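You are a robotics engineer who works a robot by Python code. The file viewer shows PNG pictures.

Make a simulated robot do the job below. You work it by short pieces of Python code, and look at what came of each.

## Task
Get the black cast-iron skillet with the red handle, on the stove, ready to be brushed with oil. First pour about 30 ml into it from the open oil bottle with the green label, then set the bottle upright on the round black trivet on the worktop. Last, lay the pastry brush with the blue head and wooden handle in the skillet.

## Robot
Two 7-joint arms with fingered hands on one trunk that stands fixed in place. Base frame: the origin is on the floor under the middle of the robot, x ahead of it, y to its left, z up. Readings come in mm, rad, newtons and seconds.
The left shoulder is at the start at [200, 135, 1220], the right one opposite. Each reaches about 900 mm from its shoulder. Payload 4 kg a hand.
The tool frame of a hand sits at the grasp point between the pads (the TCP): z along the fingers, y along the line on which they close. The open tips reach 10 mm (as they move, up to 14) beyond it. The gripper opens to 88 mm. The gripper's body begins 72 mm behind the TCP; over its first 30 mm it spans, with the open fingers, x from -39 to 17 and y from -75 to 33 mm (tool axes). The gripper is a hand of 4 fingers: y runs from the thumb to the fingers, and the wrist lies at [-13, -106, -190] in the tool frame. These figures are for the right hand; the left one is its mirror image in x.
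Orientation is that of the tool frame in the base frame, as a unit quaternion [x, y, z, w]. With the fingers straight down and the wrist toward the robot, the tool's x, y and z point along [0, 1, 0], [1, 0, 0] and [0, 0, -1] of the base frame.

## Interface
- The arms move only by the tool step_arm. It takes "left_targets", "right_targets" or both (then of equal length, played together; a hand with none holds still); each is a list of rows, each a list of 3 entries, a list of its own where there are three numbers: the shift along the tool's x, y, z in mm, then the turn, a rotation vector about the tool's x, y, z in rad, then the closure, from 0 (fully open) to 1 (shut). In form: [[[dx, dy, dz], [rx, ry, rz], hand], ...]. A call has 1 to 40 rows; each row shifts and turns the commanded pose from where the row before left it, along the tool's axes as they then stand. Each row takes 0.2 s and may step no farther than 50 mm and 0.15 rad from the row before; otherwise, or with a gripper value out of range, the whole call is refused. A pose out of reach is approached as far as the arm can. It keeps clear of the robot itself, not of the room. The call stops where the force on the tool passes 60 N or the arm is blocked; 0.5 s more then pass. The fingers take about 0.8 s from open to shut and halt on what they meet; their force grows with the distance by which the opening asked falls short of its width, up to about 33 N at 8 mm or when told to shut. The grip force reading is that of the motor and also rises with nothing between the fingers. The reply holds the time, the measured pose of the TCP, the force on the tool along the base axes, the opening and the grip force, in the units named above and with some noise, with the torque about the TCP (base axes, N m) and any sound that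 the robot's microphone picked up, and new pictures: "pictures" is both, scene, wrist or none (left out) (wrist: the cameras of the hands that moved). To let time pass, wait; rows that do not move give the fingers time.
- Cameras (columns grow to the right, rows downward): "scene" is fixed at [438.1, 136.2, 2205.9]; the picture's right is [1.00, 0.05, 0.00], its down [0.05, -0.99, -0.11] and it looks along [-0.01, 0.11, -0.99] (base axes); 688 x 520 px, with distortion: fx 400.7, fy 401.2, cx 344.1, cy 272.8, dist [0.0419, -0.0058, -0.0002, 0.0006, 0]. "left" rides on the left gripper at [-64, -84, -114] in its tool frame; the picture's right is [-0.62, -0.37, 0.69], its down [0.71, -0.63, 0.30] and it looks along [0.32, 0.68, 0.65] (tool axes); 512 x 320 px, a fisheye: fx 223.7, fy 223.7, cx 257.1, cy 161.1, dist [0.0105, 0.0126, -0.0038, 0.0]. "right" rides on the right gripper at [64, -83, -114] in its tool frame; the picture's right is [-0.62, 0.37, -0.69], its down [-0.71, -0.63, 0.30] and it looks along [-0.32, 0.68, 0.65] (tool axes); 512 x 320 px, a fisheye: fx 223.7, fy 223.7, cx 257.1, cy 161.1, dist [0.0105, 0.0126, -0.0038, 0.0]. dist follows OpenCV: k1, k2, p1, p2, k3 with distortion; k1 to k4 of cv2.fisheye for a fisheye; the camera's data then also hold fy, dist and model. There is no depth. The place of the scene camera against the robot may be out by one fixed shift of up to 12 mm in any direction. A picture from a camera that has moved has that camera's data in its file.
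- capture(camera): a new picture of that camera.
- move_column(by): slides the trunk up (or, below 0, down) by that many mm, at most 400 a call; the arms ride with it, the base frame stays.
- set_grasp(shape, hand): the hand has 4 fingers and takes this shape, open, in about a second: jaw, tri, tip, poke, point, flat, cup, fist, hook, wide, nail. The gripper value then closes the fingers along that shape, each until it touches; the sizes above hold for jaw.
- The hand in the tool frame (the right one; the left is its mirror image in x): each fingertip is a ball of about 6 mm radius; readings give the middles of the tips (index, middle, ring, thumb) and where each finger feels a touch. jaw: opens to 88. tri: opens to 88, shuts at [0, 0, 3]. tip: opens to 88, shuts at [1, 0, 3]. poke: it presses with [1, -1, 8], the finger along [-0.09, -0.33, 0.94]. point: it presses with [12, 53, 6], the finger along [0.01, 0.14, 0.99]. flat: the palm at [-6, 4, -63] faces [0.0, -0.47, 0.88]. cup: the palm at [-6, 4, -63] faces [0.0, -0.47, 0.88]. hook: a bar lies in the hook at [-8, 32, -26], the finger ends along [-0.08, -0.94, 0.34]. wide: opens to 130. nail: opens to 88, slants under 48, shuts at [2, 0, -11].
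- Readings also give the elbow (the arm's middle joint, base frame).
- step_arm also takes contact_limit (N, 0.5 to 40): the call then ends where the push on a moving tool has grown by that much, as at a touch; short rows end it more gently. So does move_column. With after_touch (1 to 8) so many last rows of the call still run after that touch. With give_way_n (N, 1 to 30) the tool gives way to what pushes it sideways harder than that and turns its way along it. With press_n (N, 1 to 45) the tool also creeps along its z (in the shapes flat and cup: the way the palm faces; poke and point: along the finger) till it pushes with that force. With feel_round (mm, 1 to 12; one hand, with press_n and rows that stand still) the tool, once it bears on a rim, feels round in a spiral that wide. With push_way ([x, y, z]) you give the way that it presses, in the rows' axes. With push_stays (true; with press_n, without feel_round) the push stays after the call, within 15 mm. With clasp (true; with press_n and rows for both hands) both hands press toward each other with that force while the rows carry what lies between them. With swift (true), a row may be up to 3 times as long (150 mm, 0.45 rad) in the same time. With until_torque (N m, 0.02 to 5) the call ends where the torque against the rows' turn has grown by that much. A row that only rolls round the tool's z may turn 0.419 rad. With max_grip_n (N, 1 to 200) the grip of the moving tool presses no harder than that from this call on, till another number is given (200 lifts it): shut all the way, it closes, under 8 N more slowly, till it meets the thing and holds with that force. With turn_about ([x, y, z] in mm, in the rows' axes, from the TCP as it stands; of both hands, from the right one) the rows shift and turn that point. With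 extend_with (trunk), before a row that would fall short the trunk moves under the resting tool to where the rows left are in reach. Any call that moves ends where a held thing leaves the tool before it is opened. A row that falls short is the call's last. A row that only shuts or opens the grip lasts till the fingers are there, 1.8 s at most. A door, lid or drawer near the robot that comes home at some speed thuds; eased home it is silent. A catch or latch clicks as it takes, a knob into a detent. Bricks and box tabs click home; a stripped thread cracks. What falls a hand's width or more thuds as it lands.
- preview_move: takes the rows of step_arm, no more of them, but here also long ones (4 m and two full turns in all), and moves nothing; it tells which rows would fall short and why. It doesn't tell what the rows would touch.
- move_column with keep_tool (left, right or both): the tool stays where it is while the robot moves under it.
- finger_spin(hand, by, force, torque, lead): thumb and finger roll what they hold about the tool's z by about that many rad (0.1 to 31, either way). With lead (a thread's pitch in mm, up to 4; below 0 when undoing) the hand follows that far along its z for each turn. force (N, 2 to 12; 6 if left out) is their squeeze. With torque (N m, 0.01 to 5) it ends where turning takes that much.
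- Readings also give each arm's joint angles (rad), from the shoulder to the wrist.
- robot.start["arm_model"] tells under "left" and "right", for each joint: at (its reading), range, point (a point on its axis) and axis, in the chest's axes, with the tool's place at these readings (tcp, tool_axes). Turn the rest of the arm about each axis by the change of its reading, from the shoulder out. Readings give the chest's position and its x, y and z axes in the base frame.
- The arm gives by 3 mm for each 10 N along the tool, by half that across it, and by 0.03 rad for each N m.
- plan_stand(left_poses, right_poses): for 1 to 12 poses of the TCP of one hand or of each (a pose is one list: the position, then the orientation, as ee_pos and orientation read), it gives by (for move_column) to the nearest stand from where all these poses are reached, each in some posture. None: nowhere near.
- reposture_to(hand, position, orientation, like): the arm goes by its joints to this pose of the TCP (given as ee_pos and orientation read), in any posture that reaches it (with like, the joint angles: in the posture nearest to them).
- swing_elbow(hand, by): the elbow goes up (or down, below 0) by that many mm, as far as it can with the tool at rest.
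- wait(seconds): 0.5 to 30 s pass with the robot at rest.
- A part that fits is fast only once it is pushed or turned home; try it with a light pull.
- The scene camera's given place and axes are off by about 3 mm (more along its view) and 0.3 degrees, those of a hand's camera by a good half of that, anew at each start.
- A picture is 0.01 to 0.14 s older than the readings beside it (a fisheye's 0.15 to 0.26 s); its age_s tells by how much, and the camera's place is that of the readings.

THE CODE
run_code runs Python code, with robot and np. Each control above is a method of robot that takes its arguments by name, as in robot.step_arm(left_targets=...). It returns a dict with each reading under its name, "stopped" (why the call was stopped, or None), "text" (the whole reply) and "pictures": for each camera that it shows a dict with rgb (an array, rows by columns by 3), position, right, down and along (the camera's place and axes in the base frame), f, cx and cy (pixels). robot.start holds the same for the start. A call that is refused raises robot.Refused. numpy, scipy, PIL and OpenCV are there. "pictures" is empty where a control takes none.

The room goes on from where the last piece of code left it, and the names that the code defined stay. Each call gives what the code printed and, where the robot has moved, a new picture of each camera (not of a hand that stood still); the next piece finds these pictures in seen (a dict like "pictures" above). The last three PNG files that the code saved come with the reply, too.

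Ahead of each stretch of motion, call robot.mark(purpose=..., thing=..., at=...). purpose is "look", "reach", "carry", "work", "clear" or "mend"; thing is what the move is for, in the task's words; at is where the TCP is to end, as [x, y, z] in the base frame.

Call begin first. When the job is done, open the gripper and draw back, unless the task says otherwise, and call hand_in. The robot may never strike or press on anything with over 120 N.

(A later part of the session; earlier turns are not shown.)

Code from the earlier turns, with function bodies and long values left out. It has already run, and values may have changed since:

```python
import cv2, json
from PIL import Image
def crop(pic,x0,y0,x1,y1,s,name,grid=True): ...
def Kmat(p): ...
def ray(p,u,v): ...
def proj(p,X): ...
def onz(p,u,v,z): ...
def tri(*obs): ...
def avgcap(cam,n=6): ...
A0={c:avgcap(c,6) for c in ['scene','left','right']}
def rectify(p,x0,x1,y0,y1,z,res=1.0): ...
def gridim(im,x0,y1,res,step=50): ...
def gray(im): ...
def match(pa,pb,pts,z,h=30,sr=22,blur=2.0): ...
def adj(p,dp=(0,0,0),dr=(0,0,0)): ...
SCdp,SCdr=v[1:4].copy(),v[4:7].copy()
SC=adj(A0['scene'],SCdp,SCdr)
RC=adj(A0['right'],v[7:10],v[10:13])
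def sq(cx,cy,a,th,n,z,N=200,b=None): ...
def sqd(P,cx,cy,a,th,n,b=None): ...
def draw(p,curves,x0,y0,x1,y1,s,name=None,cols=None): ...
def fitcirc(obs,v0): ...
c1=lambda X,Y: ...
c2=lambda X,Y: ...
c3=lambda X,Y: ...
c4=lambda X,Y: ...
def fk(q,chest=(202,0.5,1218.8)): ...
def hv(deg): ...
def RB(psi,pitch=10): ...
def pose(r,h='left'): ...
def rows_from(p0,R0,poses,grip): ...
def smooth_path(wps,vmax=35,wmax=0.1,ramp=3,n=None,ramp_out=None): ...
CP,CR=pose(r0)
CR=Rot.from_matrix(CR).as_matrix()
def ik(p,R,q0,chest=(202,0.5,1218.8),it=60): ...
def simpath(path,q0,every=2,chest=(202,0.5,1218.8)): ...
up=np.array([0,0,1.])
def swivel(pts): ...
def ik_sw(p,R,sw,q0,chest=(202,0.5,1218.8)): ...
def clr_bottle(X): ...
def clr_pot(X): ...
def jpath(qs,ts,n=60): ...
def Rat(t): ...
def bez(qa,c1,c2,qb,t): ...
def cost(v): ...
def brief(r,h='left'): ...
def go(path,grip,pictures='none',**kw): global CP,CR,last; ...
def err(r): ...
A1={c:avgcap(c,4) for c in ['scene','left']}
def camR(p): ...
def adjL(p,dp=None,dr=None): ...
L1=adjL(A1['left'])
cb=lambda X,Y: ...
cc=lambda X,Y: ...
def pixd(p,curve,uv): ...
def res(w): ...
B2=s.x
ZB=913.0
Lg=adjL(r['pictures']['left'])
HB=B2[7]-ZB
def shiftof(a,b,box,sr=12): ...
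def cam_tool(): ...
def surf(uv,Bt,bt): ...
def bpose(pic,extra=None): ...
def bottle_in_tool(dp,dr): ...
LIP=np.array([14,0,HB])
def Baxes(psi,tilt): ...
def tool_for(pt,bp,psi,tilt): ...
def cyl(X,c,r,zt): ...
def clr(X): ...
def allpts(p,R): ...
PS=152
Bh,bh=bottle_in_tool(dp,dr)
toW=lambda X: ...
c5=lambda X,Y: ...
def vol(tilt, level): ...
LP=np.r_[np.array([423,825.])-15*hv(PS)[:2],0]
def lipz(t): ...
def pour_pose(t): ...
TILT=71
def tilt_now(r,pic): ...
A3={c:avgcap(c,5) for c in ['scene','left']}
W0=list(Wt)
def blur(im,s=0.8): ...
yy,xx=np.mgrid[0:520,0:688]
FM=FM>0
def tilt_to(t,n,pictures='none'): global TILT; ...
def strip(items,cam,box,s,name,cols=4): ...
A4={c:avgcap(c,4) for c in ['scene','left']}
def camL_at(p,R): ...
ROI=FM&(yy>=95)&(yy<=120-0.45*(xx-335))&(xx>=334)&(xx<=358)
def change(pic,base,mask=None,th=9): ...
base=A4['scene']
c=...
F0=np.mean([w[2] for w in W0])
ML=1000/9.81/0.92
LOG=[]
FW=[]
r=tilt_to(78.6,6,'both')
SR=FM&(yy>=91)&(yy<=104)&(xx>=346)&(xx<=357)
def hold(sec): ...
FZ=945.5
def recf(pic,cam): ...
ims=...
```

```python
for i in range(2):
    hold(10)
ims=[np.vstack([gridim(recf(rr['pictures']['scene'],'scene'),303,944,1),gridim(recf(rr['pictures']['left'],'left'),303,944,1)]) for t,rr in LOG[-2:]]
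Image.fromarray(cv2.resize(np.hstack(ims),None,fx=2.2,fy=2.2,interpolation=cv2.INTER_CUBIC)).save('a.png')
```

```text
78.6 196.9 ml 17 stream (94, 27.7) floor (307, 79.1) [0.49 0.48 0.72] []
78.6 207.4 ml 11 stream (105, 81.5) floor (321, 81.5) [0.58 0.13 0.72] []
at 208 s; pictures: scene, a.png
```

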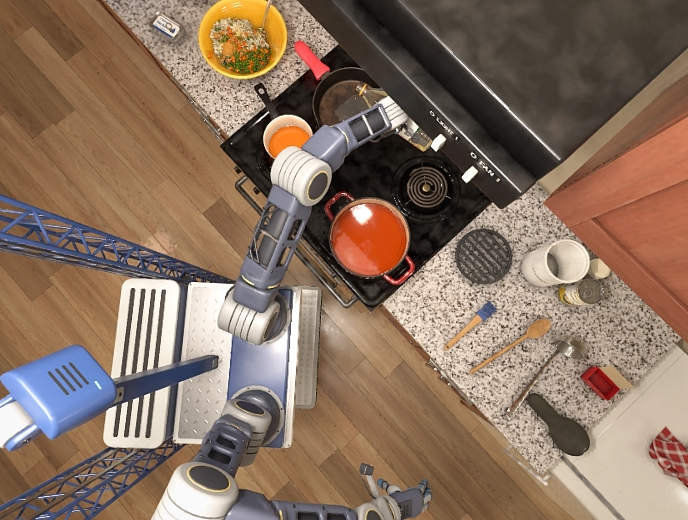

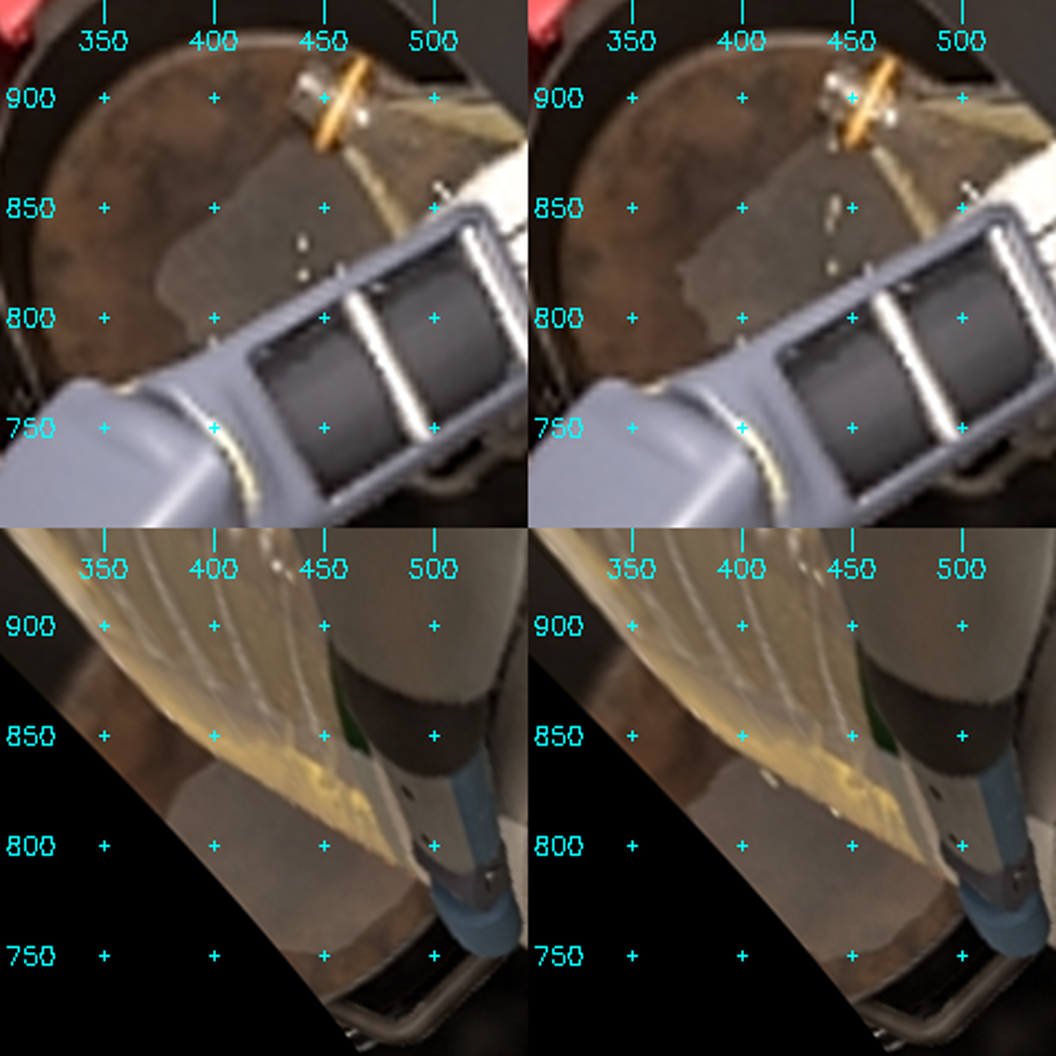

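```python
hold(25)
ims=[np.vstack([gridim(recf(rr['pictures']['scene'],'scene'),303,944,1),gridim(recf(rr['pictures']['left'],'left'),303,944,1)]) for t,rr in LOG[-2:]]
Image.fromarray(cv2.resize(np.hstack(ims),None,fx=2.2,fy=2.2,interpolation=cv2.INTER_CUBIC)).save('a.png')
print(tilt_now(LOG[-1][1],LOG[-1][1]['pictures']['left']),tilt_now(LOG[1][1],LOG[1][1]['pictures']['left']))
```

```text
78.6 233.7 ml 18 stream (109, 30.1) floor (337, 33.3) [0.63 0.15 0.72] []
(77.52, array([ 435.,  816., 1084.]), array([ 0.5, -1.4, -0.3]), 7) (77.61, array([ 435.,  815., 1084.]), array([ 0.7, -1.3, -0.4]), 7)
at 234 s; pictures: scene, a.png
```

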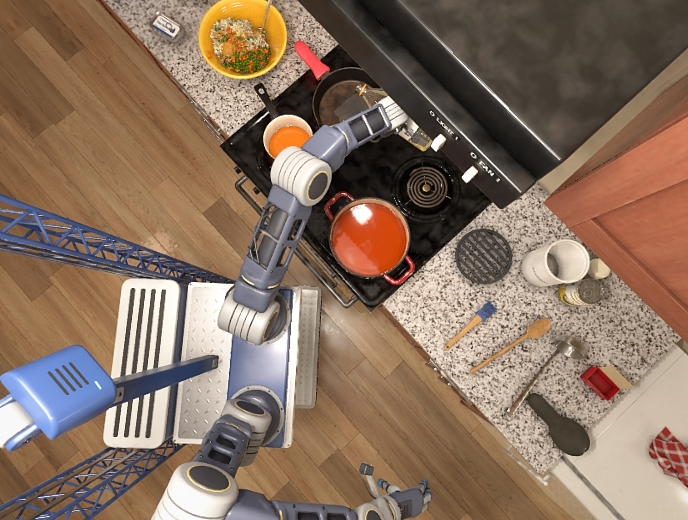

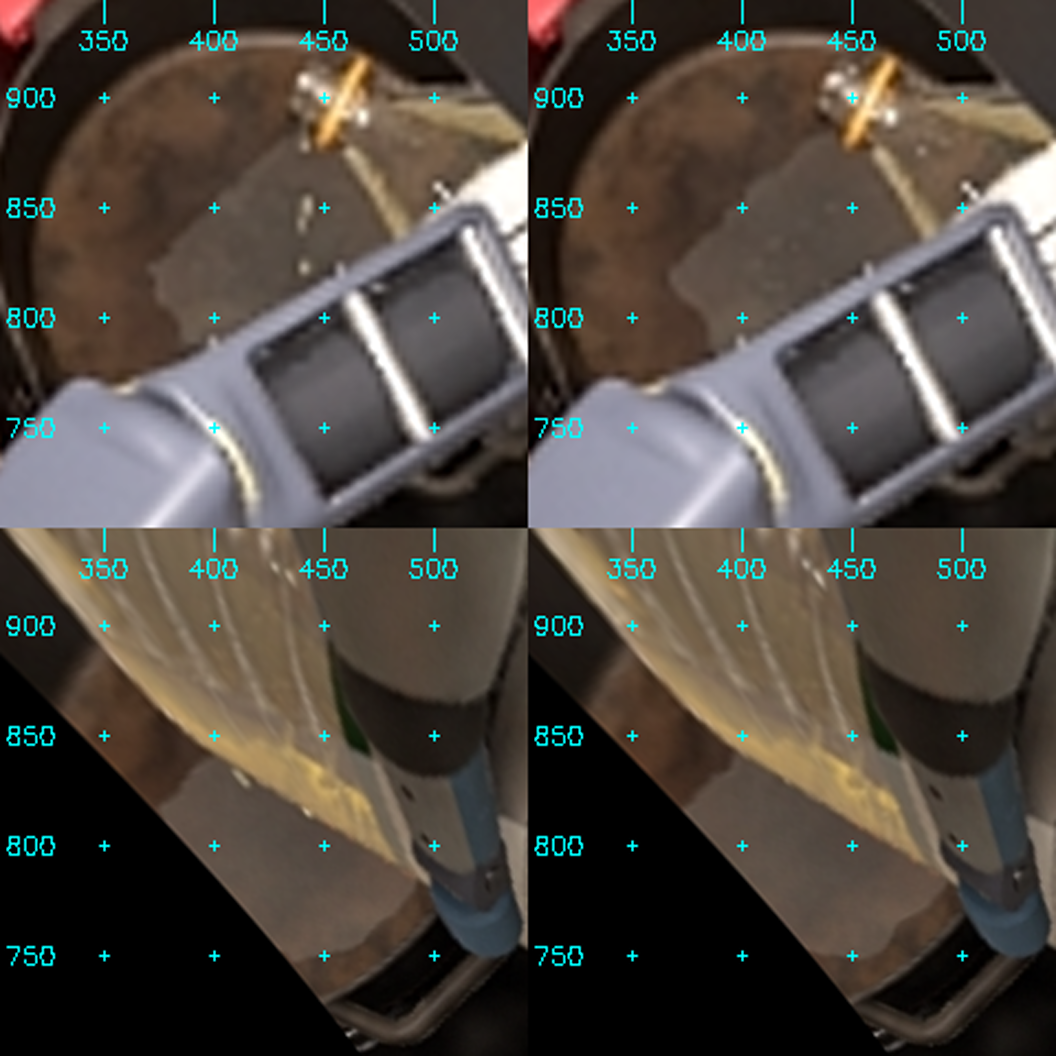

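```python
r=tilt_to(79.02,2,'both'); LOG.append((TILT,r)); print(tilt_now(r,r['pictures']['left']))
for s_ in (4,6,10):
    hold(s_)
    n_=sum(f[1] for f in FW[-2:]); m_=sum(f[1]*f[2] for f in FW[-2:])/n_
    if m_>30+2*19/np.sqrt(n_): print('back'); tilt_to(TILT-2.5,3); break
ims=[np.vstack([gridim(recf(rr['pictures']['scene'],'scene'),303,944,1),gridim(recf(rr['pictures']['left'],'left'),303,944,1)]) for t,rr in LOG[-3:]]
Image.fromarray(cv2.resize(np.hstack(ims),None,fx=2,fy=2,interpolation=cv2.INTER_CUBIC)).save('a.png')
print(tilt_now(LOG[-1][1],LOG[-1][1]['pictures']['left']))
```

```text
(77.78, array([ 436.,  815., 1084.]), array([ 0.5, -1.5, -0.2]), 7)
79.02 238.9 ml 37 stream (112, 31.1) floor (340, 35.2) [0.67 0.17 0.72] []
79.02 244.9 ml 15 stream (112, 30.0) floor (340, 33.5) [0.68 0.17 0.72] []
79.02 254.9 ml 18 stream (111, 28.1) floor (339, 32.5) [0.69 0.17 0.72] []
(77.78, array([ 436.,  815., 1084.]), array([ 0.5, -1.5, -0.2]), 7)
at 255 s; pictures: scene, a.png
```

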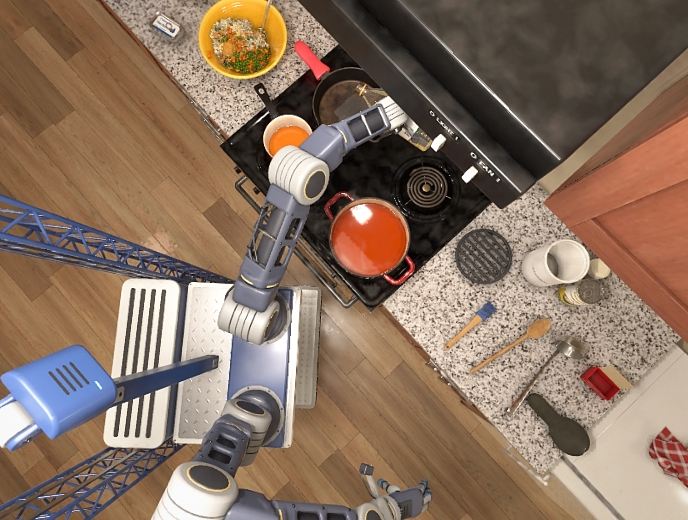

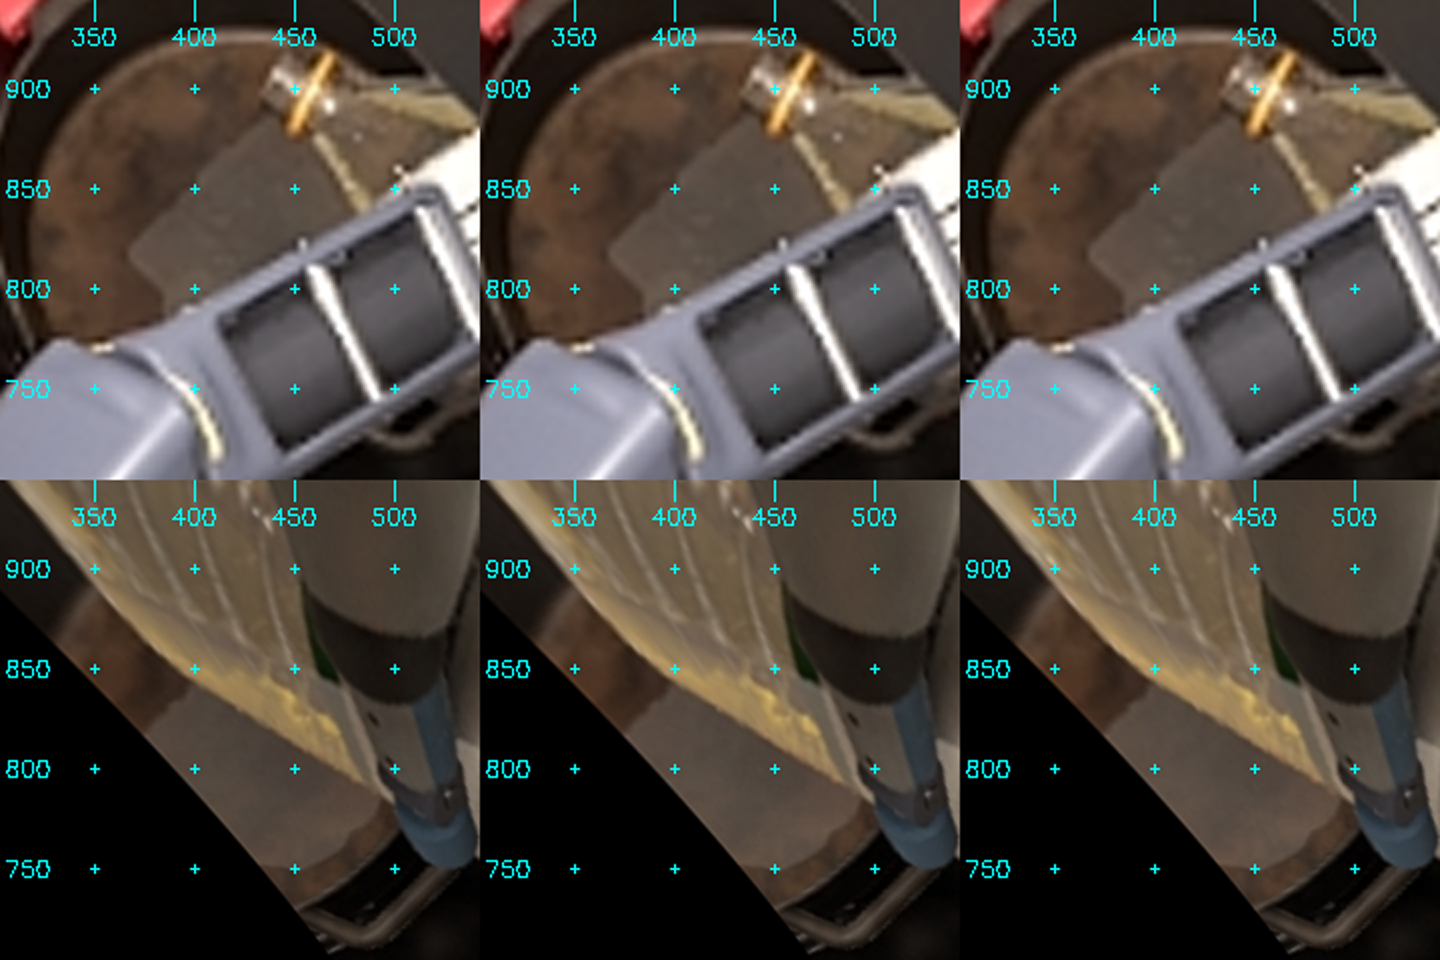

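```python
for i in range(3): hold(30)
sel=[f for f in FW if f[0]>225]; n_=sum(f[1] for f in sel); print('poured',sum(f[1]*f[2] for f in sel)/n_,n_)
b0=LOG[1][1]['pictures']['left']['rgb']
for t,rr in LOG:
    im=rr['pictures']['left']['rgb']; p,R=pose(rr)
    print(round(t,2),rr['clock'],round(np.degrees(np.arccos((R@Bh)[2,2])),2),p,shiftof(b0,im,(255,18,300,50),8),shiftof(b0,im,(455,120,495,210),8),shiftof(b0,im,(265,110,310,150),8),shiftof(b0,im,(140,285,168,303),6))
```

```text
79.02 284.9 ml 21 stream (112, 28.3) floor (340, 32.7) [0.72 0.18 0.72] []
79.02 314.9 ml 18 stream (113, 28.6) floor (340, 33.4) [0.74 0.19 0.73] []
79.02 344.9 ml 21 stream (112, 28.8) floor (340, 32.9) [0.77 0.2  0.73] []
poured 19.83745922938401 135
78.6 154.0 78.64 [ 580.2  738.7 1062. ] [-0.35 -1.09  0.98] [ 0.4  -1.19  0.95] [ 0.02 -0.    1.  ] [-0.01 -0.03  0.98]
78.6 156.4 78.62 [ 580.2  738.7 1062.1] [0. 0. 1.] [0. 0. 1.] [0.01 0.02 1.  ] [ 0.01 -0.05  1.  ]
78.6 159.1 78.62 [ 580.2  738.7 1062.1] [0.   0.03 1.  ] [-0.02  0.03  1.  ] [0.02 0.03 1.  ] [ 0.02 -0.06  0.99]
78.6 161.8 78.62 [ 580.2  738.7 1062.1] [0.02 0.02 1.  ] [0.01 0.01 1.  ] [0.03 0.03 1.  ] [ 0.   -0.03  0.99]
78.6 164.5 78.62 [ 580.2  738.7 1062.1] [0.02 0.03 1.  ] [-0.01  0.02  1.  ] [0.05 0.03 1.  ] [-0.   -0.02  0.98]
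78.6 167.3 78.62 [ 580.2  738.7 1062.1] [0.03 0.03 1.  ] [0.01 0.02 1.  ] [0.06 0.04 1.  ] [ 0.01 -0.03  0.98]
78.6 174.4 78.62 [ 580.2  738.7 1062.1] [0.03 0.03 1.  ] [0.   0.01 1.  ] [0.12 0.03 1.  ] [-0.06  0.    0.97]
78.6 179.2 78.62 [ 580.2  738.7 1062.1] [0.01 0.03 1.  ] [-0.01  0.01  1.  ] [0.14 0.06 1.  ] [-0.09  0.01  0.97]
78.6 183.9 78.62 [ 580.2  738.7 1062.1] [0.03 0.05 1.  ] [0.   0.02 1.  ] [0.18 0.05 1.  ] [-0.04 -0.02  0.96]
78.6 196.9 78.62 [ 580.2  738.7 1062.1] [0.02 0.02 1.  ] [0.01 0.   1.  ] [0.29 0.07 1.  ] [-0.2   0.05  0.95]
78.6 207.4 78.62 [ 580.2  738.7 1062.1] [0.01 0.03 1.  ] [0. 0. 1.] [0.39 0.12 1.  ] [-0.32  0.06  0.94]
78.6 233.7 78.62 [ 580.2  738.7 1062.1] [0.06 0.06 1.  ] [0.02 0.02 1.  ] [0.47 0.13 0.99] [-0.4   0.12  0.94]
79.02 234.5 78.98 [ 580.7  737.8 1062.1] [0.54 1.72 0.97] [-0.68  1.48  0.95] [0.5  0.13 0.99] [-0.47  0.12  0.92]
79.02 238.9 78.98 [ 580.9  737.7 1062.3] [0.95 1.14 0.99] [-0.47  1.19  0.94] [0.52 0.04 0.99] [-0.49  0.12  0.93]
79.02 244.9 78.98 [ 580.9  737.7 1062.3] [0.94 1.14 0.99] [-0.48  1.19  0.94] [0.52 0.04 0.99] [-0.51 -0.28  0.92]
79.02 254.9 78.98 [ 580.9  737.7 1062.3] [0.95 1.15 0.99] [-0.47  1.2   0.94] [0.54 0.04 0.99] [-0.5  -0.28  0.92]
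79.02 284.9 78.98 [ 580.9  737.7 1062.3] [0.94 1.12 0.99] [-0.46  1.17  0.95] [0.6  0.06 0.99] [-0.55 -0.25  0.93]
79.02 314.9 78.98 [ 580.9  737.7 1062.3] [0.96 1.13 0.99] [-0.44  1.19  0.95] [0.63 0.07 1.  ] [-0.57 -0.23  0.94]
79.02 344.9 78.98 [ 580.9  737.7 1062.3] [0.94 1.13 0.99] [-0.46  1.18  0.94] [0.68 0.08 1.  ] [-0.63 -0.2   0.94]
at 345 s; pictures: scene
```

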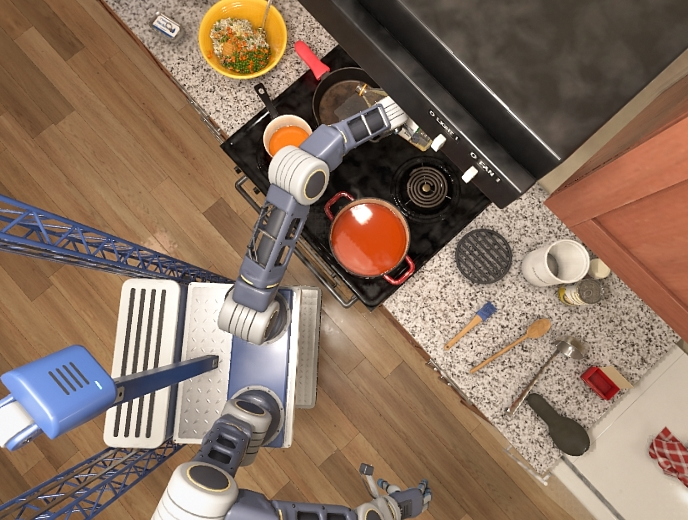

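```python
ang=np.radians(np.arange(104,197,3)); rad=np.arange(4,112,1.0)
PP=np.stack([438+np.outer(np.cos(ang),rad),814+np.outer(np.sin(ang),rad),np.full((len(ang),len(rad)),FZ+1)],-1)
UV=proj(SC,PP.reshape(-1,3)).astype(np.float32).reshape(len(ang),len(rad),2)
def polar(pic): return cv2.remap(pic['rgb'].astype(np.float32),UV[...,0],UV[...,1],cv2.INTER_LINEAR)
PB=polar(A4['scene'])
def parea(pic,full=False):
    d=polar(pic)-PB; d=d[...,2]+d[...,1]
    d=np.clip(d,-5,40); rs=[]
    for row in d:
        c=np.cumsum((row-11)[12:]); rs.append(rad[12+int(np.argmax(c))])
    rs=np.array(rs)
    return (rs,d) if full else round(float(np.pi*np.mean(rs**2)))
for t,rr in LOG: print(rr['clock'],parea(rr['pictures']['scene']),end=' | ')
rs,d=parea(LOG[-1][1]['pictures']['scene'],True); print(rs); print(d[::6,10::8].round())
```

```text
154.0 804 | 156.4 1962 | 159.1 3512 | 161.8 4733 | 164.5 5672 | 167.3 6169 | 174.4 7506 | 179.2 8323 | 183.9 9010 | 196.9 10377 | 207.4 11023 | 233.7 11608 | 234.5 11571 | 238.9 11628 | 244.9 11626 | 254.9 11637 | 284.9 11722 | 314.9 11697 | 344.9 11700 | [64. 61. 60. 61. 60. 58. 58. 57. 57. 56. 53. 53. 55. 56. 56. 56. 56. 58. 60. 62. 63. 65. 67. 70. 71. 71. 70. 67. 64. 61. 59.]
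[[40. 40. 40. 40. 40. 40. 28. -2.  1.  3.  1. -0.  3.]
 [40. 40. 40. 40. 40. 40. -4. -0.  0.  4. -2.  2.  0.]
 [40. 40. 40. 40. 40. 26. -5. -4. -4. -3. -3. -1. -2.]
 [40. 40. 40. 40. 40. 40. -2.  0. -4. -5. -3. -2.  1.]
 [40. 40. 40. 40. 40. 40. 40. 40. -3. -3. -3. -2. -1.]
 [40. 40. 40. 40. 40. 40. -1. -3.  0.  1. -1.  1.  1.]]
at 345 s; pictures: none, as the robot has not moved
```

```python
G=[]; g=11700; flowing=False
def look():
    pic=robot.capture(camera='scene')['pictures']['scene']; return parea(pic),pic
for k in range(60):
    rate=(G[-1][1]-G[-3][1])/(G[-1][0]-G[-3][0]) if len(G)>=3 else 0
    since=G[-1][0]-tstep if G else 99
    if (not flowing or (rate<120 and since>4)) and TILT<80.4:
        r=tilt_to(TILT+0.2,2); tstep=r['clock']
    r=robot.wait(seconds=0.8 if flowing else 1.0); g,pic=look(); G.append((r['clock'],g)); LOG.append((TILT,dict(r,pictures={'scene':pic})))
    print(round(TILT,2),r['clock'],g,round((r['left_mean force'][2]-F0)*ML))
    if g>11950: flowing=True
    rate=(G[-1][1]-G[-2][1])/(G[-1][0]-G[-2][0]) if len(G)>=2 else 0
    if g+max(rate,0)*1.3>=17250 or (TILT>=80.4 and not flowing): break
r=tilt_to(TILT-3.5,4); r=robot.wait(seconds=2); g,pic=look(); print('after',g); LOG.append((TILT,dict(r,pictures={'scene':pic})))
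strip(LOG[-8:],'scene',(320,72,385,137),6,'a.png',4)
FW2=[]
for i in range(3):
    r=robot.wait(seconds=30); FW2.append((r['left_mean force'][2]-F0)*ML); print(FW2[-1],look()[0])
print(np.mean(FW2))
```

```text
79.22 346.3 11650 5
79.42 348.1 12075 32
79.42 349.4 12020 8
79.42 350.6 12403 57
79.42 351.8 12774 6
79.42 353.1 12988 14
79.42 354.3 13089 6
79.42 355.5 13591 15
79.42 356.7 14122 1
79.42 357.9 14718 -6
79.42 359.2 15116 27
79.42 360.4 15389 52
79.42 361.6 15728 27
79.42 362.8 16003 19
79.42 364.1 16226 15
79.42 365.3 16767 17
after 16984
31.245844967424546 17190
35.67787971457687 17143
32.35385365421263 17144
33.09252611207135
at 459 s; pictures: scene, left, a.png
```

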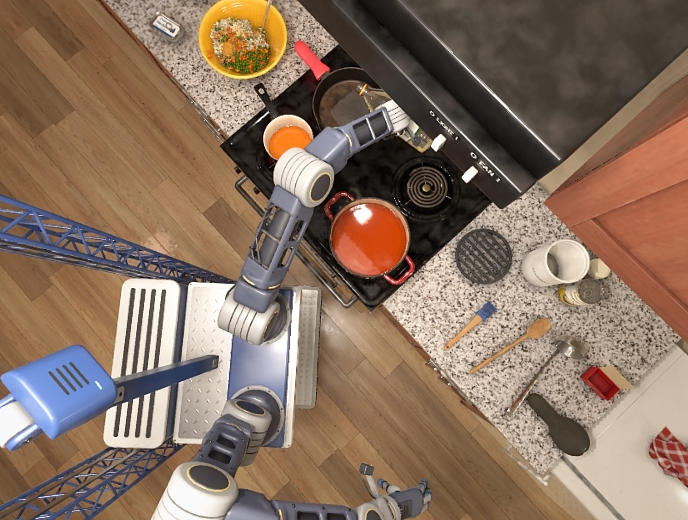

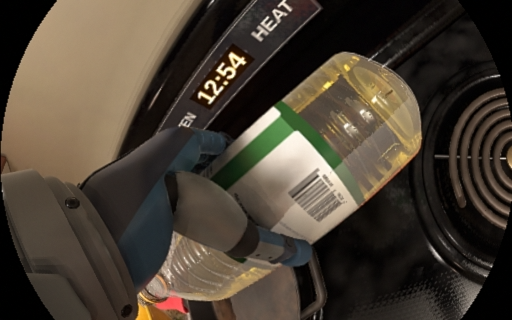

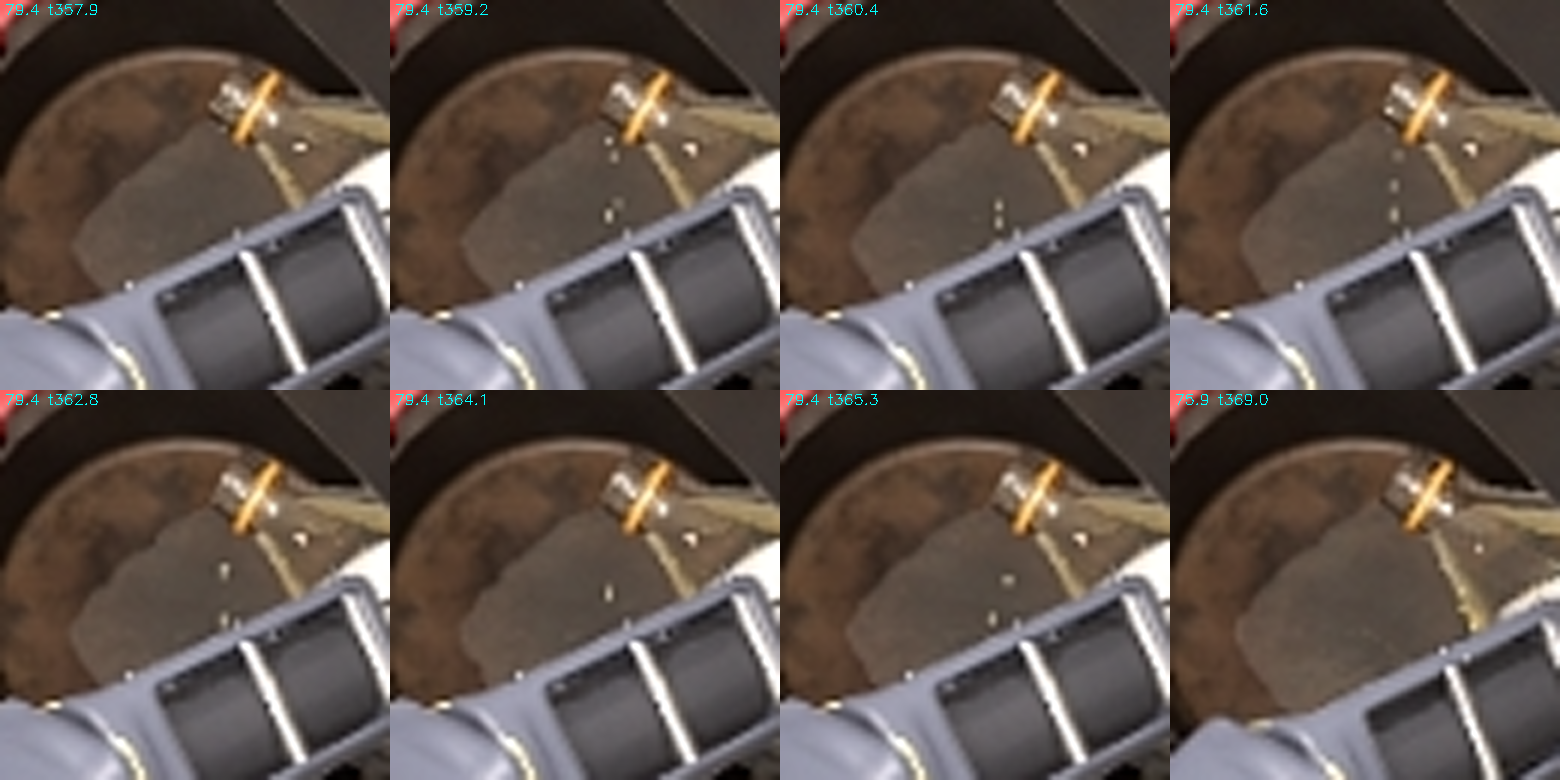

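```python
pic=avgcap('left',3); dp,dr,n_=bpose(pic); print(dp,dr,n_)
Bh,bh=bottle_in_tool(dp,dr)
TV=np.array([868.5,362,929.]); PE=100
wps=[(CP,CR),tool_for(LP+[0,0,1146],LIP,PS,57),tool_for(LP+[14,-7,1222],LIP,PS-2,38),tool_for([555,735,1300],LIP,142,15),tool_for([700,595,1030],[0,0,0],126,1),tool_for([815,450,1005],[0,0,0],108,0),tool_for(TV+[0,0,24],[0,0,0],PE,0)]
path=smooth_path(wps,28,0.075,ramp=3,ramp_out=5); print(len(path))
for p,R in path[::3]+[path[-1]]:
    X=allpts(p,R); print(p.round(),'tilt',round(np.degrees(np.arccos((R@Bh)[2,2]))),'lip',(p+R@(bh+Bh@LIP)).round(),clr(X))
cs=[clr(allpts(p,R)) for p,R in path]; print({k:min(c[k] for c in cs) for k in cs[0]})
qq=simpath(path,last['left_joint angles'],6)
print(robot.preview_move(left_targets=rows_from(CP,CR,path,1))['text'])
```

```text
[ 0.7 -0.8 -1. ] [ 0.4 -1.7 -0.7] 7
35
[ 580.  740. 1056.] tilt 73 lip [ 437.  817. 1090.] {'pot': 183, 'sk': 40, 'sp': 159, 'top': 56, 'back': 47, 'crock': 447}
[ 572.  745. 1062.] tilt 64 lip [ 436.  818. 1121.] {'pot': 175, 'sk': 37, 'sp': 169, 'top': 47, 'back': 50, 'crock': 451}
[ 558.  752. 1076.] tilt 51 lip [ 437.  818. 1168.] {'pot': 165, 'sk': 32, 'sp': 177, 'top': 46, 'back': 58, 'crock': 445}
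[ 548.  754. 1099.] tilt 39 lip [ 449.  812. 1219.] {'pot': 154, 'sk': 27, 'sp': 190, 'top': 60, 'back': 63, 'crock': 443}
[ 562.  737. 1126.] tilt 26 lip [ 490.  785. 1268.] {'pot': 140, 'sk': 34, 'sp': 217, 'top': 82, 'back': 66, 'crock': 421}
[ 599.  699. 1144.] tilt 15 lip [ 555.  735. 1300.] {'pot': 118, 'sk': 66, 'sp': 253, 'top': 100, 'back': 69, 'crock': 367}
[ 653.  645. 1143.] tilt 6 lip [ 632.  667. 1306.] {'pot': 94, 'sk': 113, 'sp': 300, 'top': 101, 'back': 74, 'crock': 312}
[ 709.  584. 1135.] tilt 0 lip [ 701.  597. 1300.] {'pot': 92, 'sk': 177, 'sp': 359, 'top': 96, 'back': 77, 'crock': 261}
[ 762.  521. 1129.] tilt 1 lip [ 758.  533. 1294.] {'pot': 104, 'sk': 253, 'sp': 424, 'top': 90, 'back': 84, 'crock': 200}
[ 810.  456. 1114.] tilt 0 lip [ 806.  470. 1279.] {'pot': 120, 'sk': 331, 'sp': 491, 'top': 76, 'back': 97, 'crock': 137}
[ 848.  396. 1082.] tilt 0 lip [ 845.  410. 1247.] {'pot': 154, 'sk': 400, 'sp': 547, 'top': 44, 'back': 114, 'crock': 83}
[ 866.  365. 1061.] tilt 0 lip [ 864.  379. 1226.] {'pot': 176, 'sk': 435, 'sp': 574, 'top': 23, 'back': 124, 'crock': 63}
[ 868.  362. 1059.] tilt 0 lip [ 866.  376. 1224.] {'pot': 178, 'sk': 438, 'sp': 578, 'top': 21, 'back': 126, 'crock': 61}
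{'pot': 89, 'sk': 24, 'sp': 159, 'top': 21, 'back': 47, 'crock': 61}
0 tcp [ 580.  740. 1056.] q [ 1.17  1.01  0.35  1.17  2.26 -0.46 -2.48] elb [ 338.  428. 1383.] wr [ 532.  645. 1246.] err 0.0
6 tcp [ 558.  752. 1076.] q [ 0.98  0.99  0.11  1.14  2.07 -0.62 -2.4 ] elb [ 384.  399. 1387.] wr [ 571.  622. 1250.] err 0.0
12 tcp [ 562.  737. 1126.] q [ 0.76  0.96 -0.07  1.18  1.84 -0.8  -2.39] elb [ 427.  357. 1395.] wr [ 621.  571. 1254.] err 0.0
18 tcp [ 653.  645. 1143.] q [ 0.45  0.97 -0.19  1.32  1.56 -0.95 -2.26] elb [ 485.  279. 1392.] wr [ 695.  443. 1212.] err 0.0
24 tcp [ 762.  521. 1129.] q [ 0.21  1.01 -0.17  1.38  1.39 -1.   -2.18] elb [ 517.  208. 1381.] wr [ 745.  310. 1178.] err 0.0
30 tcp [ 848.  396. 1082.] q [ 0.04  1.13 -0.1   1.27  1.34 -1.02 -2.16] elb [ 541.  154. 1342.] wr [ 784.  194. 1134.] err 0.0
34 tcp [ 868.  362. 1059.] q [ 0.    1.19 -0.09  1.2   1.33 -1.03 -2.16] elb [ 549.  139. 1319.] wr [ 793.  164. 1111.] err 0.0
every row is in reach
left fingertips at the last pose, as now bent (base frame): [[908.0, 370.0, 1053.0], [907.0, 374.0, 1067.0], [907.0, 373.0, 1082.0], [827.0, 358.0, 1058.0]]
at 459 s; pictures: scene
```

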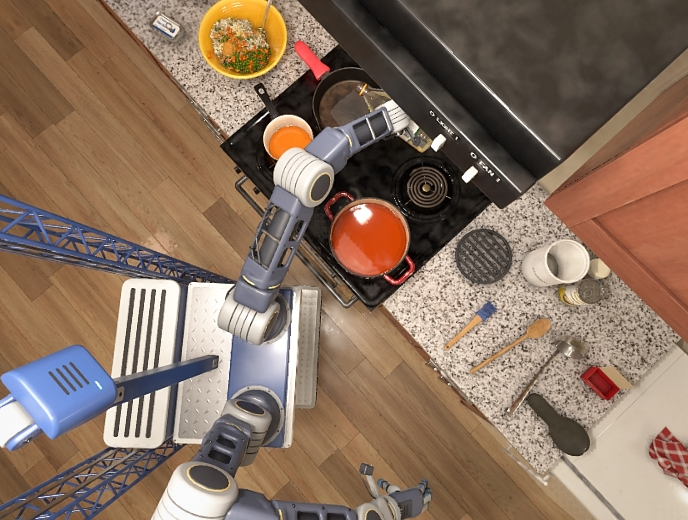

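```python
w3=wps[:4]
Bh,bh=bottle_in_tool(np.array([0.2,-0.3,-1.8]),[0.2,0.3,-0.4])
wps=w3+[tool_for([700,595,1030],[0,0,0],126,1),tool_for([815,450,1005],[0,0,0],108,0),tool_for(TV+[0,0,24],[0,0,0],PE,0)]
path=smooth_path(wps,28,0.075,ramp=3,ramp_out=5)
robot.mark(purpose='carry',thing='oil bottle, to the round black trivet',at=[float(a) for a in tool_for(TV,[0,0,0],PE,0)[0]])
r=go(path,1.0); err(r); brief(r)
A6={c:avgcap(c,4) for c in ['scene','left']}
dp,dr,n_=bpose(A6['left']); print(dp,dr,n_); Bh,bh=bottle_in_tool(dp,dr)
p,R=pose(r); print('axis',(R@Bh)[:,2],'base',p+R@bh)
toW=lambda X:p+(bh+np.atleast_2d(X)@Bh.T)@R.T
cur=[toW(sq(0,0,39.3,0,3.56,z)) for z in (0,B2[6]-ZB,B2[5]-ZB)]+[toW(sq(0,0,15.2,0,2,HB)),sq(TV[0],TV[1],88,0,2,929)]
draw(adjL(A6['left']),cur,0,0,512,320,2,'a.png'); draw(adj(A6['scene'],SCdp,SCdr),cur,440,205,560,305,8,'b.png')
crop(A6['scene'],300,55,400,155,8,'c.png')
```

```text
pos [ 866.3  361.4 1059.2] err [-1.  -0.5 -0.6] rot err [-0.004  0.002  0.003]
{'stopped': None, 'clock': 466.8, 'left_ee_pos': [866.3, 361.4, 1059.2], 'left_orientation': [0.496, 0.583, 0.412, -0.494], 'left_ft_force': [0.7, -0.5, -7.7], 'left_wrist_torque': [-0.04, 0.02, 0.02], 'left_grip_width': 72.6, 'left_grasp_force': 33.1, 'left_shape': 'wide', 'left_fingertips': [[-6.0, 42.8, 3.0], [9.3, 40.8, 4.0], [23.0, 41.7, 1.4], [-4.0, -40.1, 4.7]], 'left_touch': [[-7.0, 39.4, -18.9], [9.6, 39.1, 3.2], [22.4, 38.0, -0.2], [-3.9, -36.2, -1.3]], 'left_joint angles': [-0.002, 1.196, -0.087, 1.208, 1.321, -1.065, -2.164], 'left_elbow': [547.6, 138.3, 1319.5], "left joints allow a turn about the tool's z of": [0.524, -1.047], 'chest position': [201.9, -0.2, 1221.7]}
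[-0.6 -0.7 -2.8] [ 2.1  0.3 -0.6] 10
axis [-0.031 -0.002  1.   ] base [870.405 360.872 951.442]
at 467 s; pictures: scene, left, a.png, b.png, c.png
```

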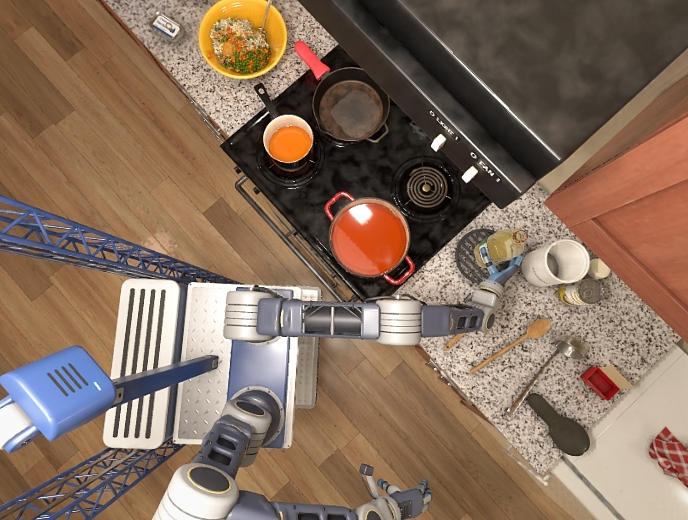

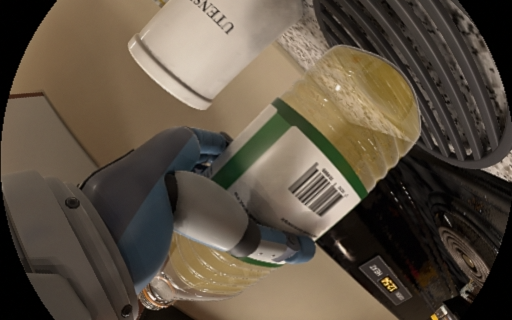

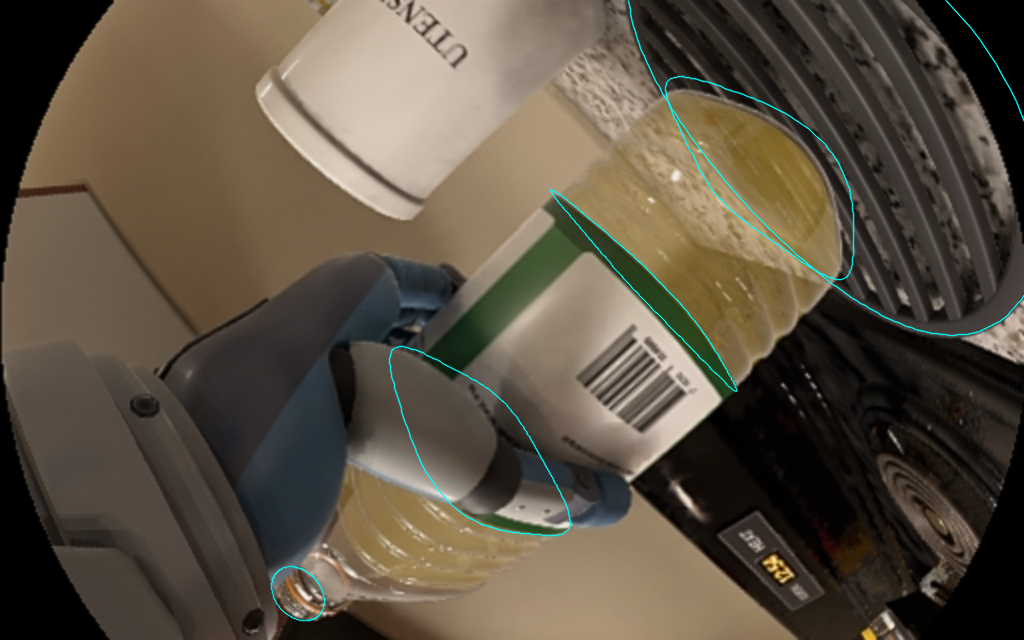

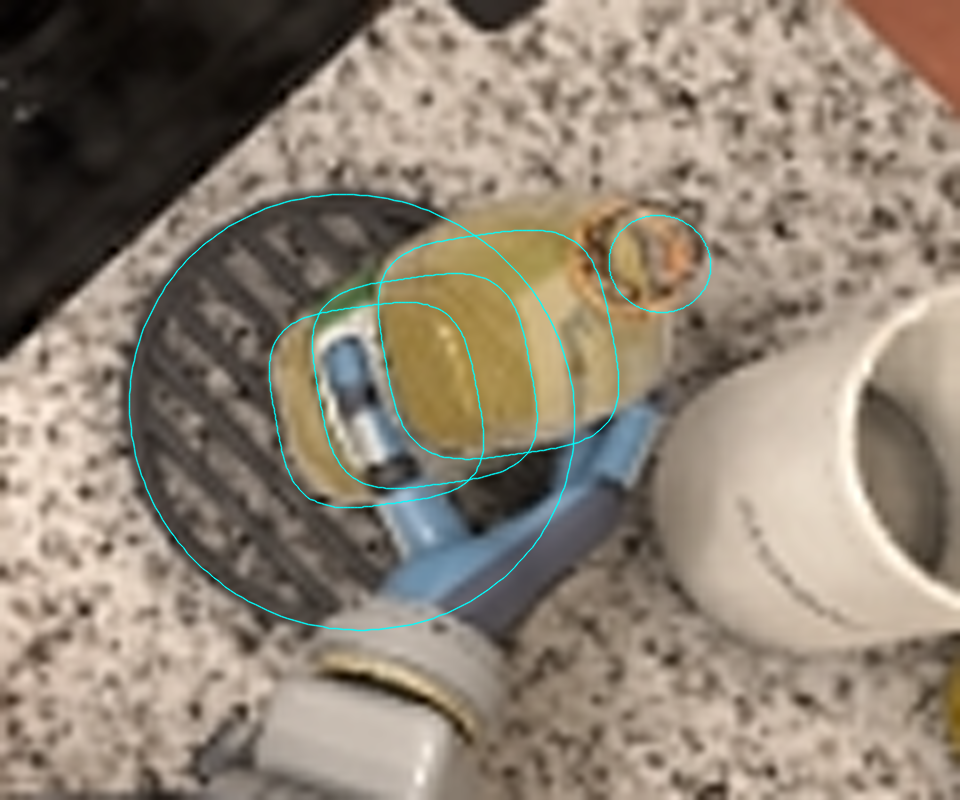

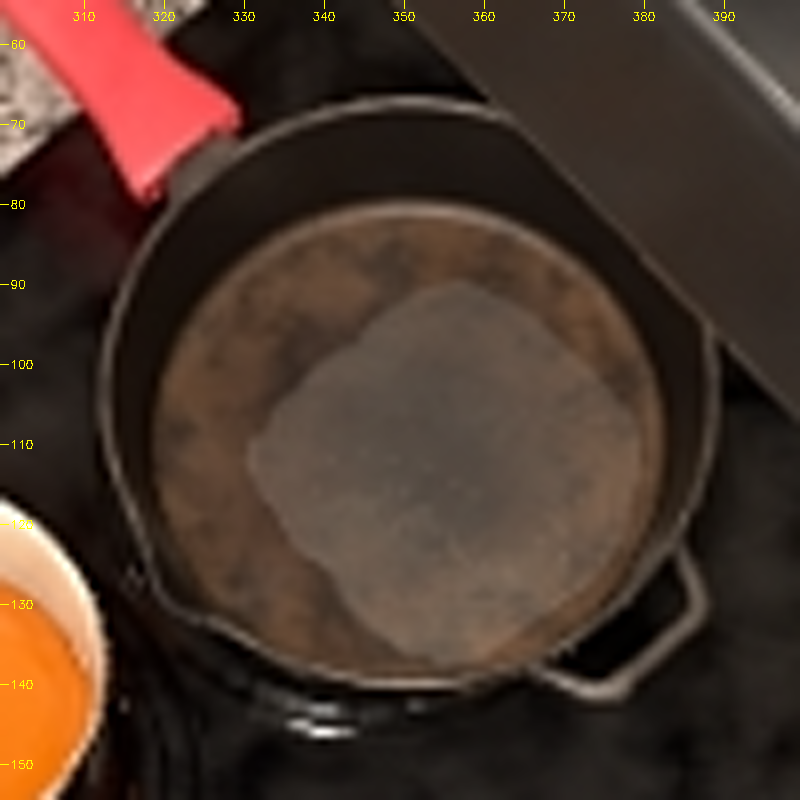

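```python
Bh,bh=bottle_in_tool(dp,dr+np.array([0.3,0,0]))
robot.mark(purpose='carry',thing='oil bottle, onto the round black trivet',at=[float(a) for a in tool_for(TV,[0,0,0],PE,0)[0]])
r=go(smooth_path([(CP,CR),tool_for(TV+[0,0,7],[0,0,0],PE,0)],7,0.03,ramp=1,ramp_out=0),1.0); print(r['left_ft_force'])
r=go(smooth_path([(CP,CR),tool_for(TV+[0,0,-7],[0,0,0],PE,0)],1.6,0.03,ramp=0),1.0,contact_limit=6); p,R=pose(r); print('base',p+R@bh); brief(r)
r=robot.wait(seconds=1); print(r['left_mean force'],r['left_wrist_torque']); last=r
pic=avgcap('left',2); dp2,dr2,n_=bpose(pic); Bq,bq=bottle_in_tool(dp2,dr2); p,R=pose(r); print(dp2,dr2,n_,'axis',(R@Bq)[:,2],'base',p+R@bq)
crop(pic,250,0,512,200,4,'a.png')
```

```text
[0.5, -0.1, -8.4]
STOPPED stopped in row 7 (left hand): the force on the tool changed by as much as was asked; the commanded pose now lies on the row's line, as far along as the tool got
base [866.821 360.521 930.366]
{'stopped': "stopped in row 7 (left hand): the force on the tool changed by as much as was asked; the commanded pose now lies on the row's line, as far along as the tool got", 'clock': 469.9, 'left_ee_pos': [866.0, 361.3, 1038.2], 'left_orientation': [0.506, 0.573, 0.404, -0.502], 'left_ft_force': [0.0, 1.0, -5.0], 'left_wrist_torque': [0.03, -0.05, 0.02], 'left_grip_width': 72.6, 'left_grasp_force': 32.4, 'left_shape': 'wide', 'left_fingertips': [[-4.2, 42.8, 2.8], [10.5, 42.3, 4.7], [24.4, 40.3, 1.5], [-4.8, -38.9, 4.8]], 'left_touch': [[-6.5, 39.5, -19.5], [9.2, 39.2, 3.5], [22.5, 37.7, -0.2], [-3.2, -35.8, -1.6]], 'left_joint angles': [0.002, 1.239, -0.084, 1.176, 1.325, -1.054, -2.185], 'left_elbow': [552.7, 137.2, 1301.6], "left joints allow a turn about the tool's z of": [0.524, -1.047], 'chest position': [201.8, -0.2, 1221.6]}
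[0.38, -0.12, -5.99] [-0.03, -0.03, 0.01]
[-0.3 -0.4 -2.4] [ 2.  -0.2 -0.4] 11 axis [ 0.006 -0.007  1.   ] base [866.413 363.155 931.561]
at 471 s; pictures: scene, left, a.png
```

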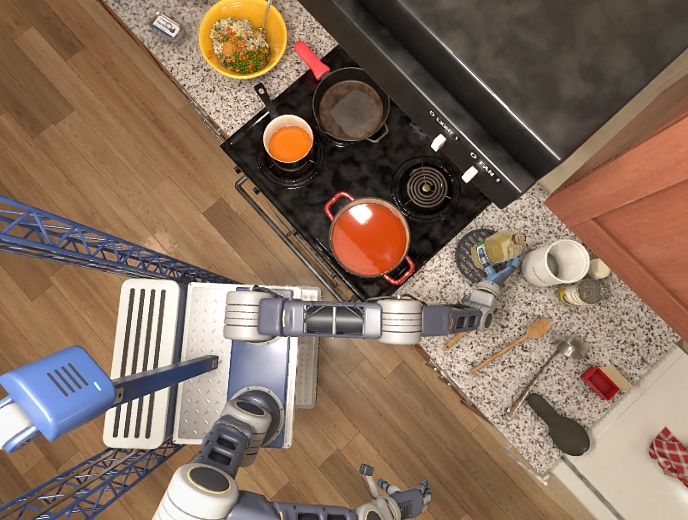

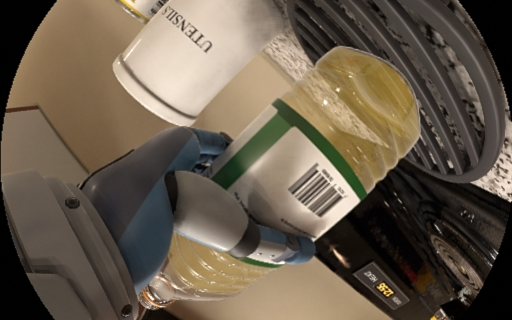

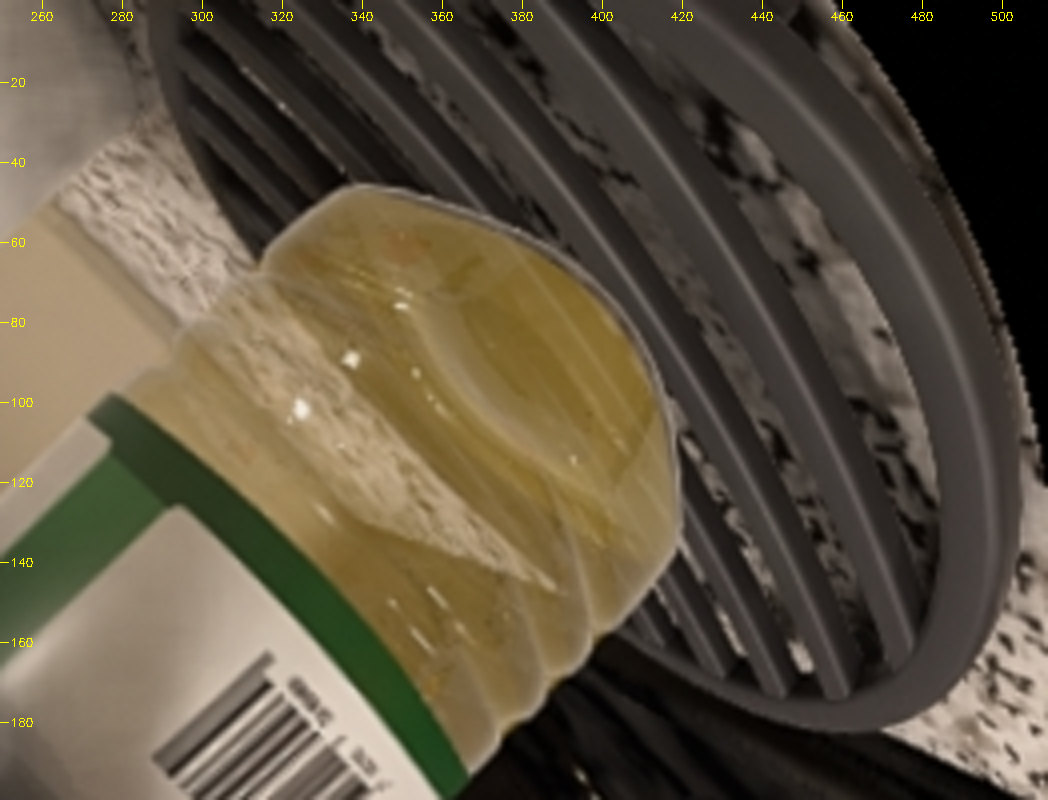

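```python
pc,Rc=tool_for(TV,[0,0,0],PE,0); CP=np.array([pc[0],pc[1],pose(last)[0][2]]); CR=Rc
r=go([(CP-up*1.0,CR),(CP-up*2.0,CR)],1.0); r=robot.wait(seconds=0.5); print(r['left_mean force'],r['left_wrist_torque']); last=r; err(r)
def recdir(p,c,head,z,l=130,w=40,res=0.25):
    a=hv(head); b=hv(head+90); s=np.arange(-l,l,res); t=np.arange(w,-w,-res); Sg,Tg=np.meshgrid(s,t)
    pts=np.array([c[0],c[1],z])+Sg.ravel()[:,None]*a+Tg.ravel()[:,None]*b
    uv=proj(p,pts).astype(np.float32)
    im=np.ascontiguousarray(cv2.remap(p['rgb'],uv[:,0].reshape(Sg.shape),uv[:,1].reshape(Sg.shape),cv2.INTER_CUBIC))
    for x in range(-120,121,20):
        X=int((x+l)/res); cv2.putText(im,str(x),(X-10,12),cv2.FONT_HERSHEY_SIMPLEX,0.4,(255,0,0),1)
        for y in (-20,-10,0,10,20): cv2.drawMarker(im,(X,int((w-y)/res)),(0,255,255),cv2.MARKER_CROSS,5,1)
    return im
BRC=np.array([826.,136.5]); BRH=44.6
Image.fromarray(np.vstack([recdir(q,BRC,BRH,919) for q in (SC,RC,L1,Lg)])).save('a.png')
crop(A1['left'],280,10,340,105,11,'b.png')
```

```text
[-1.1, -0.52, -1.91] [0.0, -0.05, -0.02]
pos [ 866.1  362.8 1038.6] err [-1.6  0.   1.6] rot err [-0.002 -0.003 -0.001]
at 472 s; pictures: scene, a.png, b.png
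```

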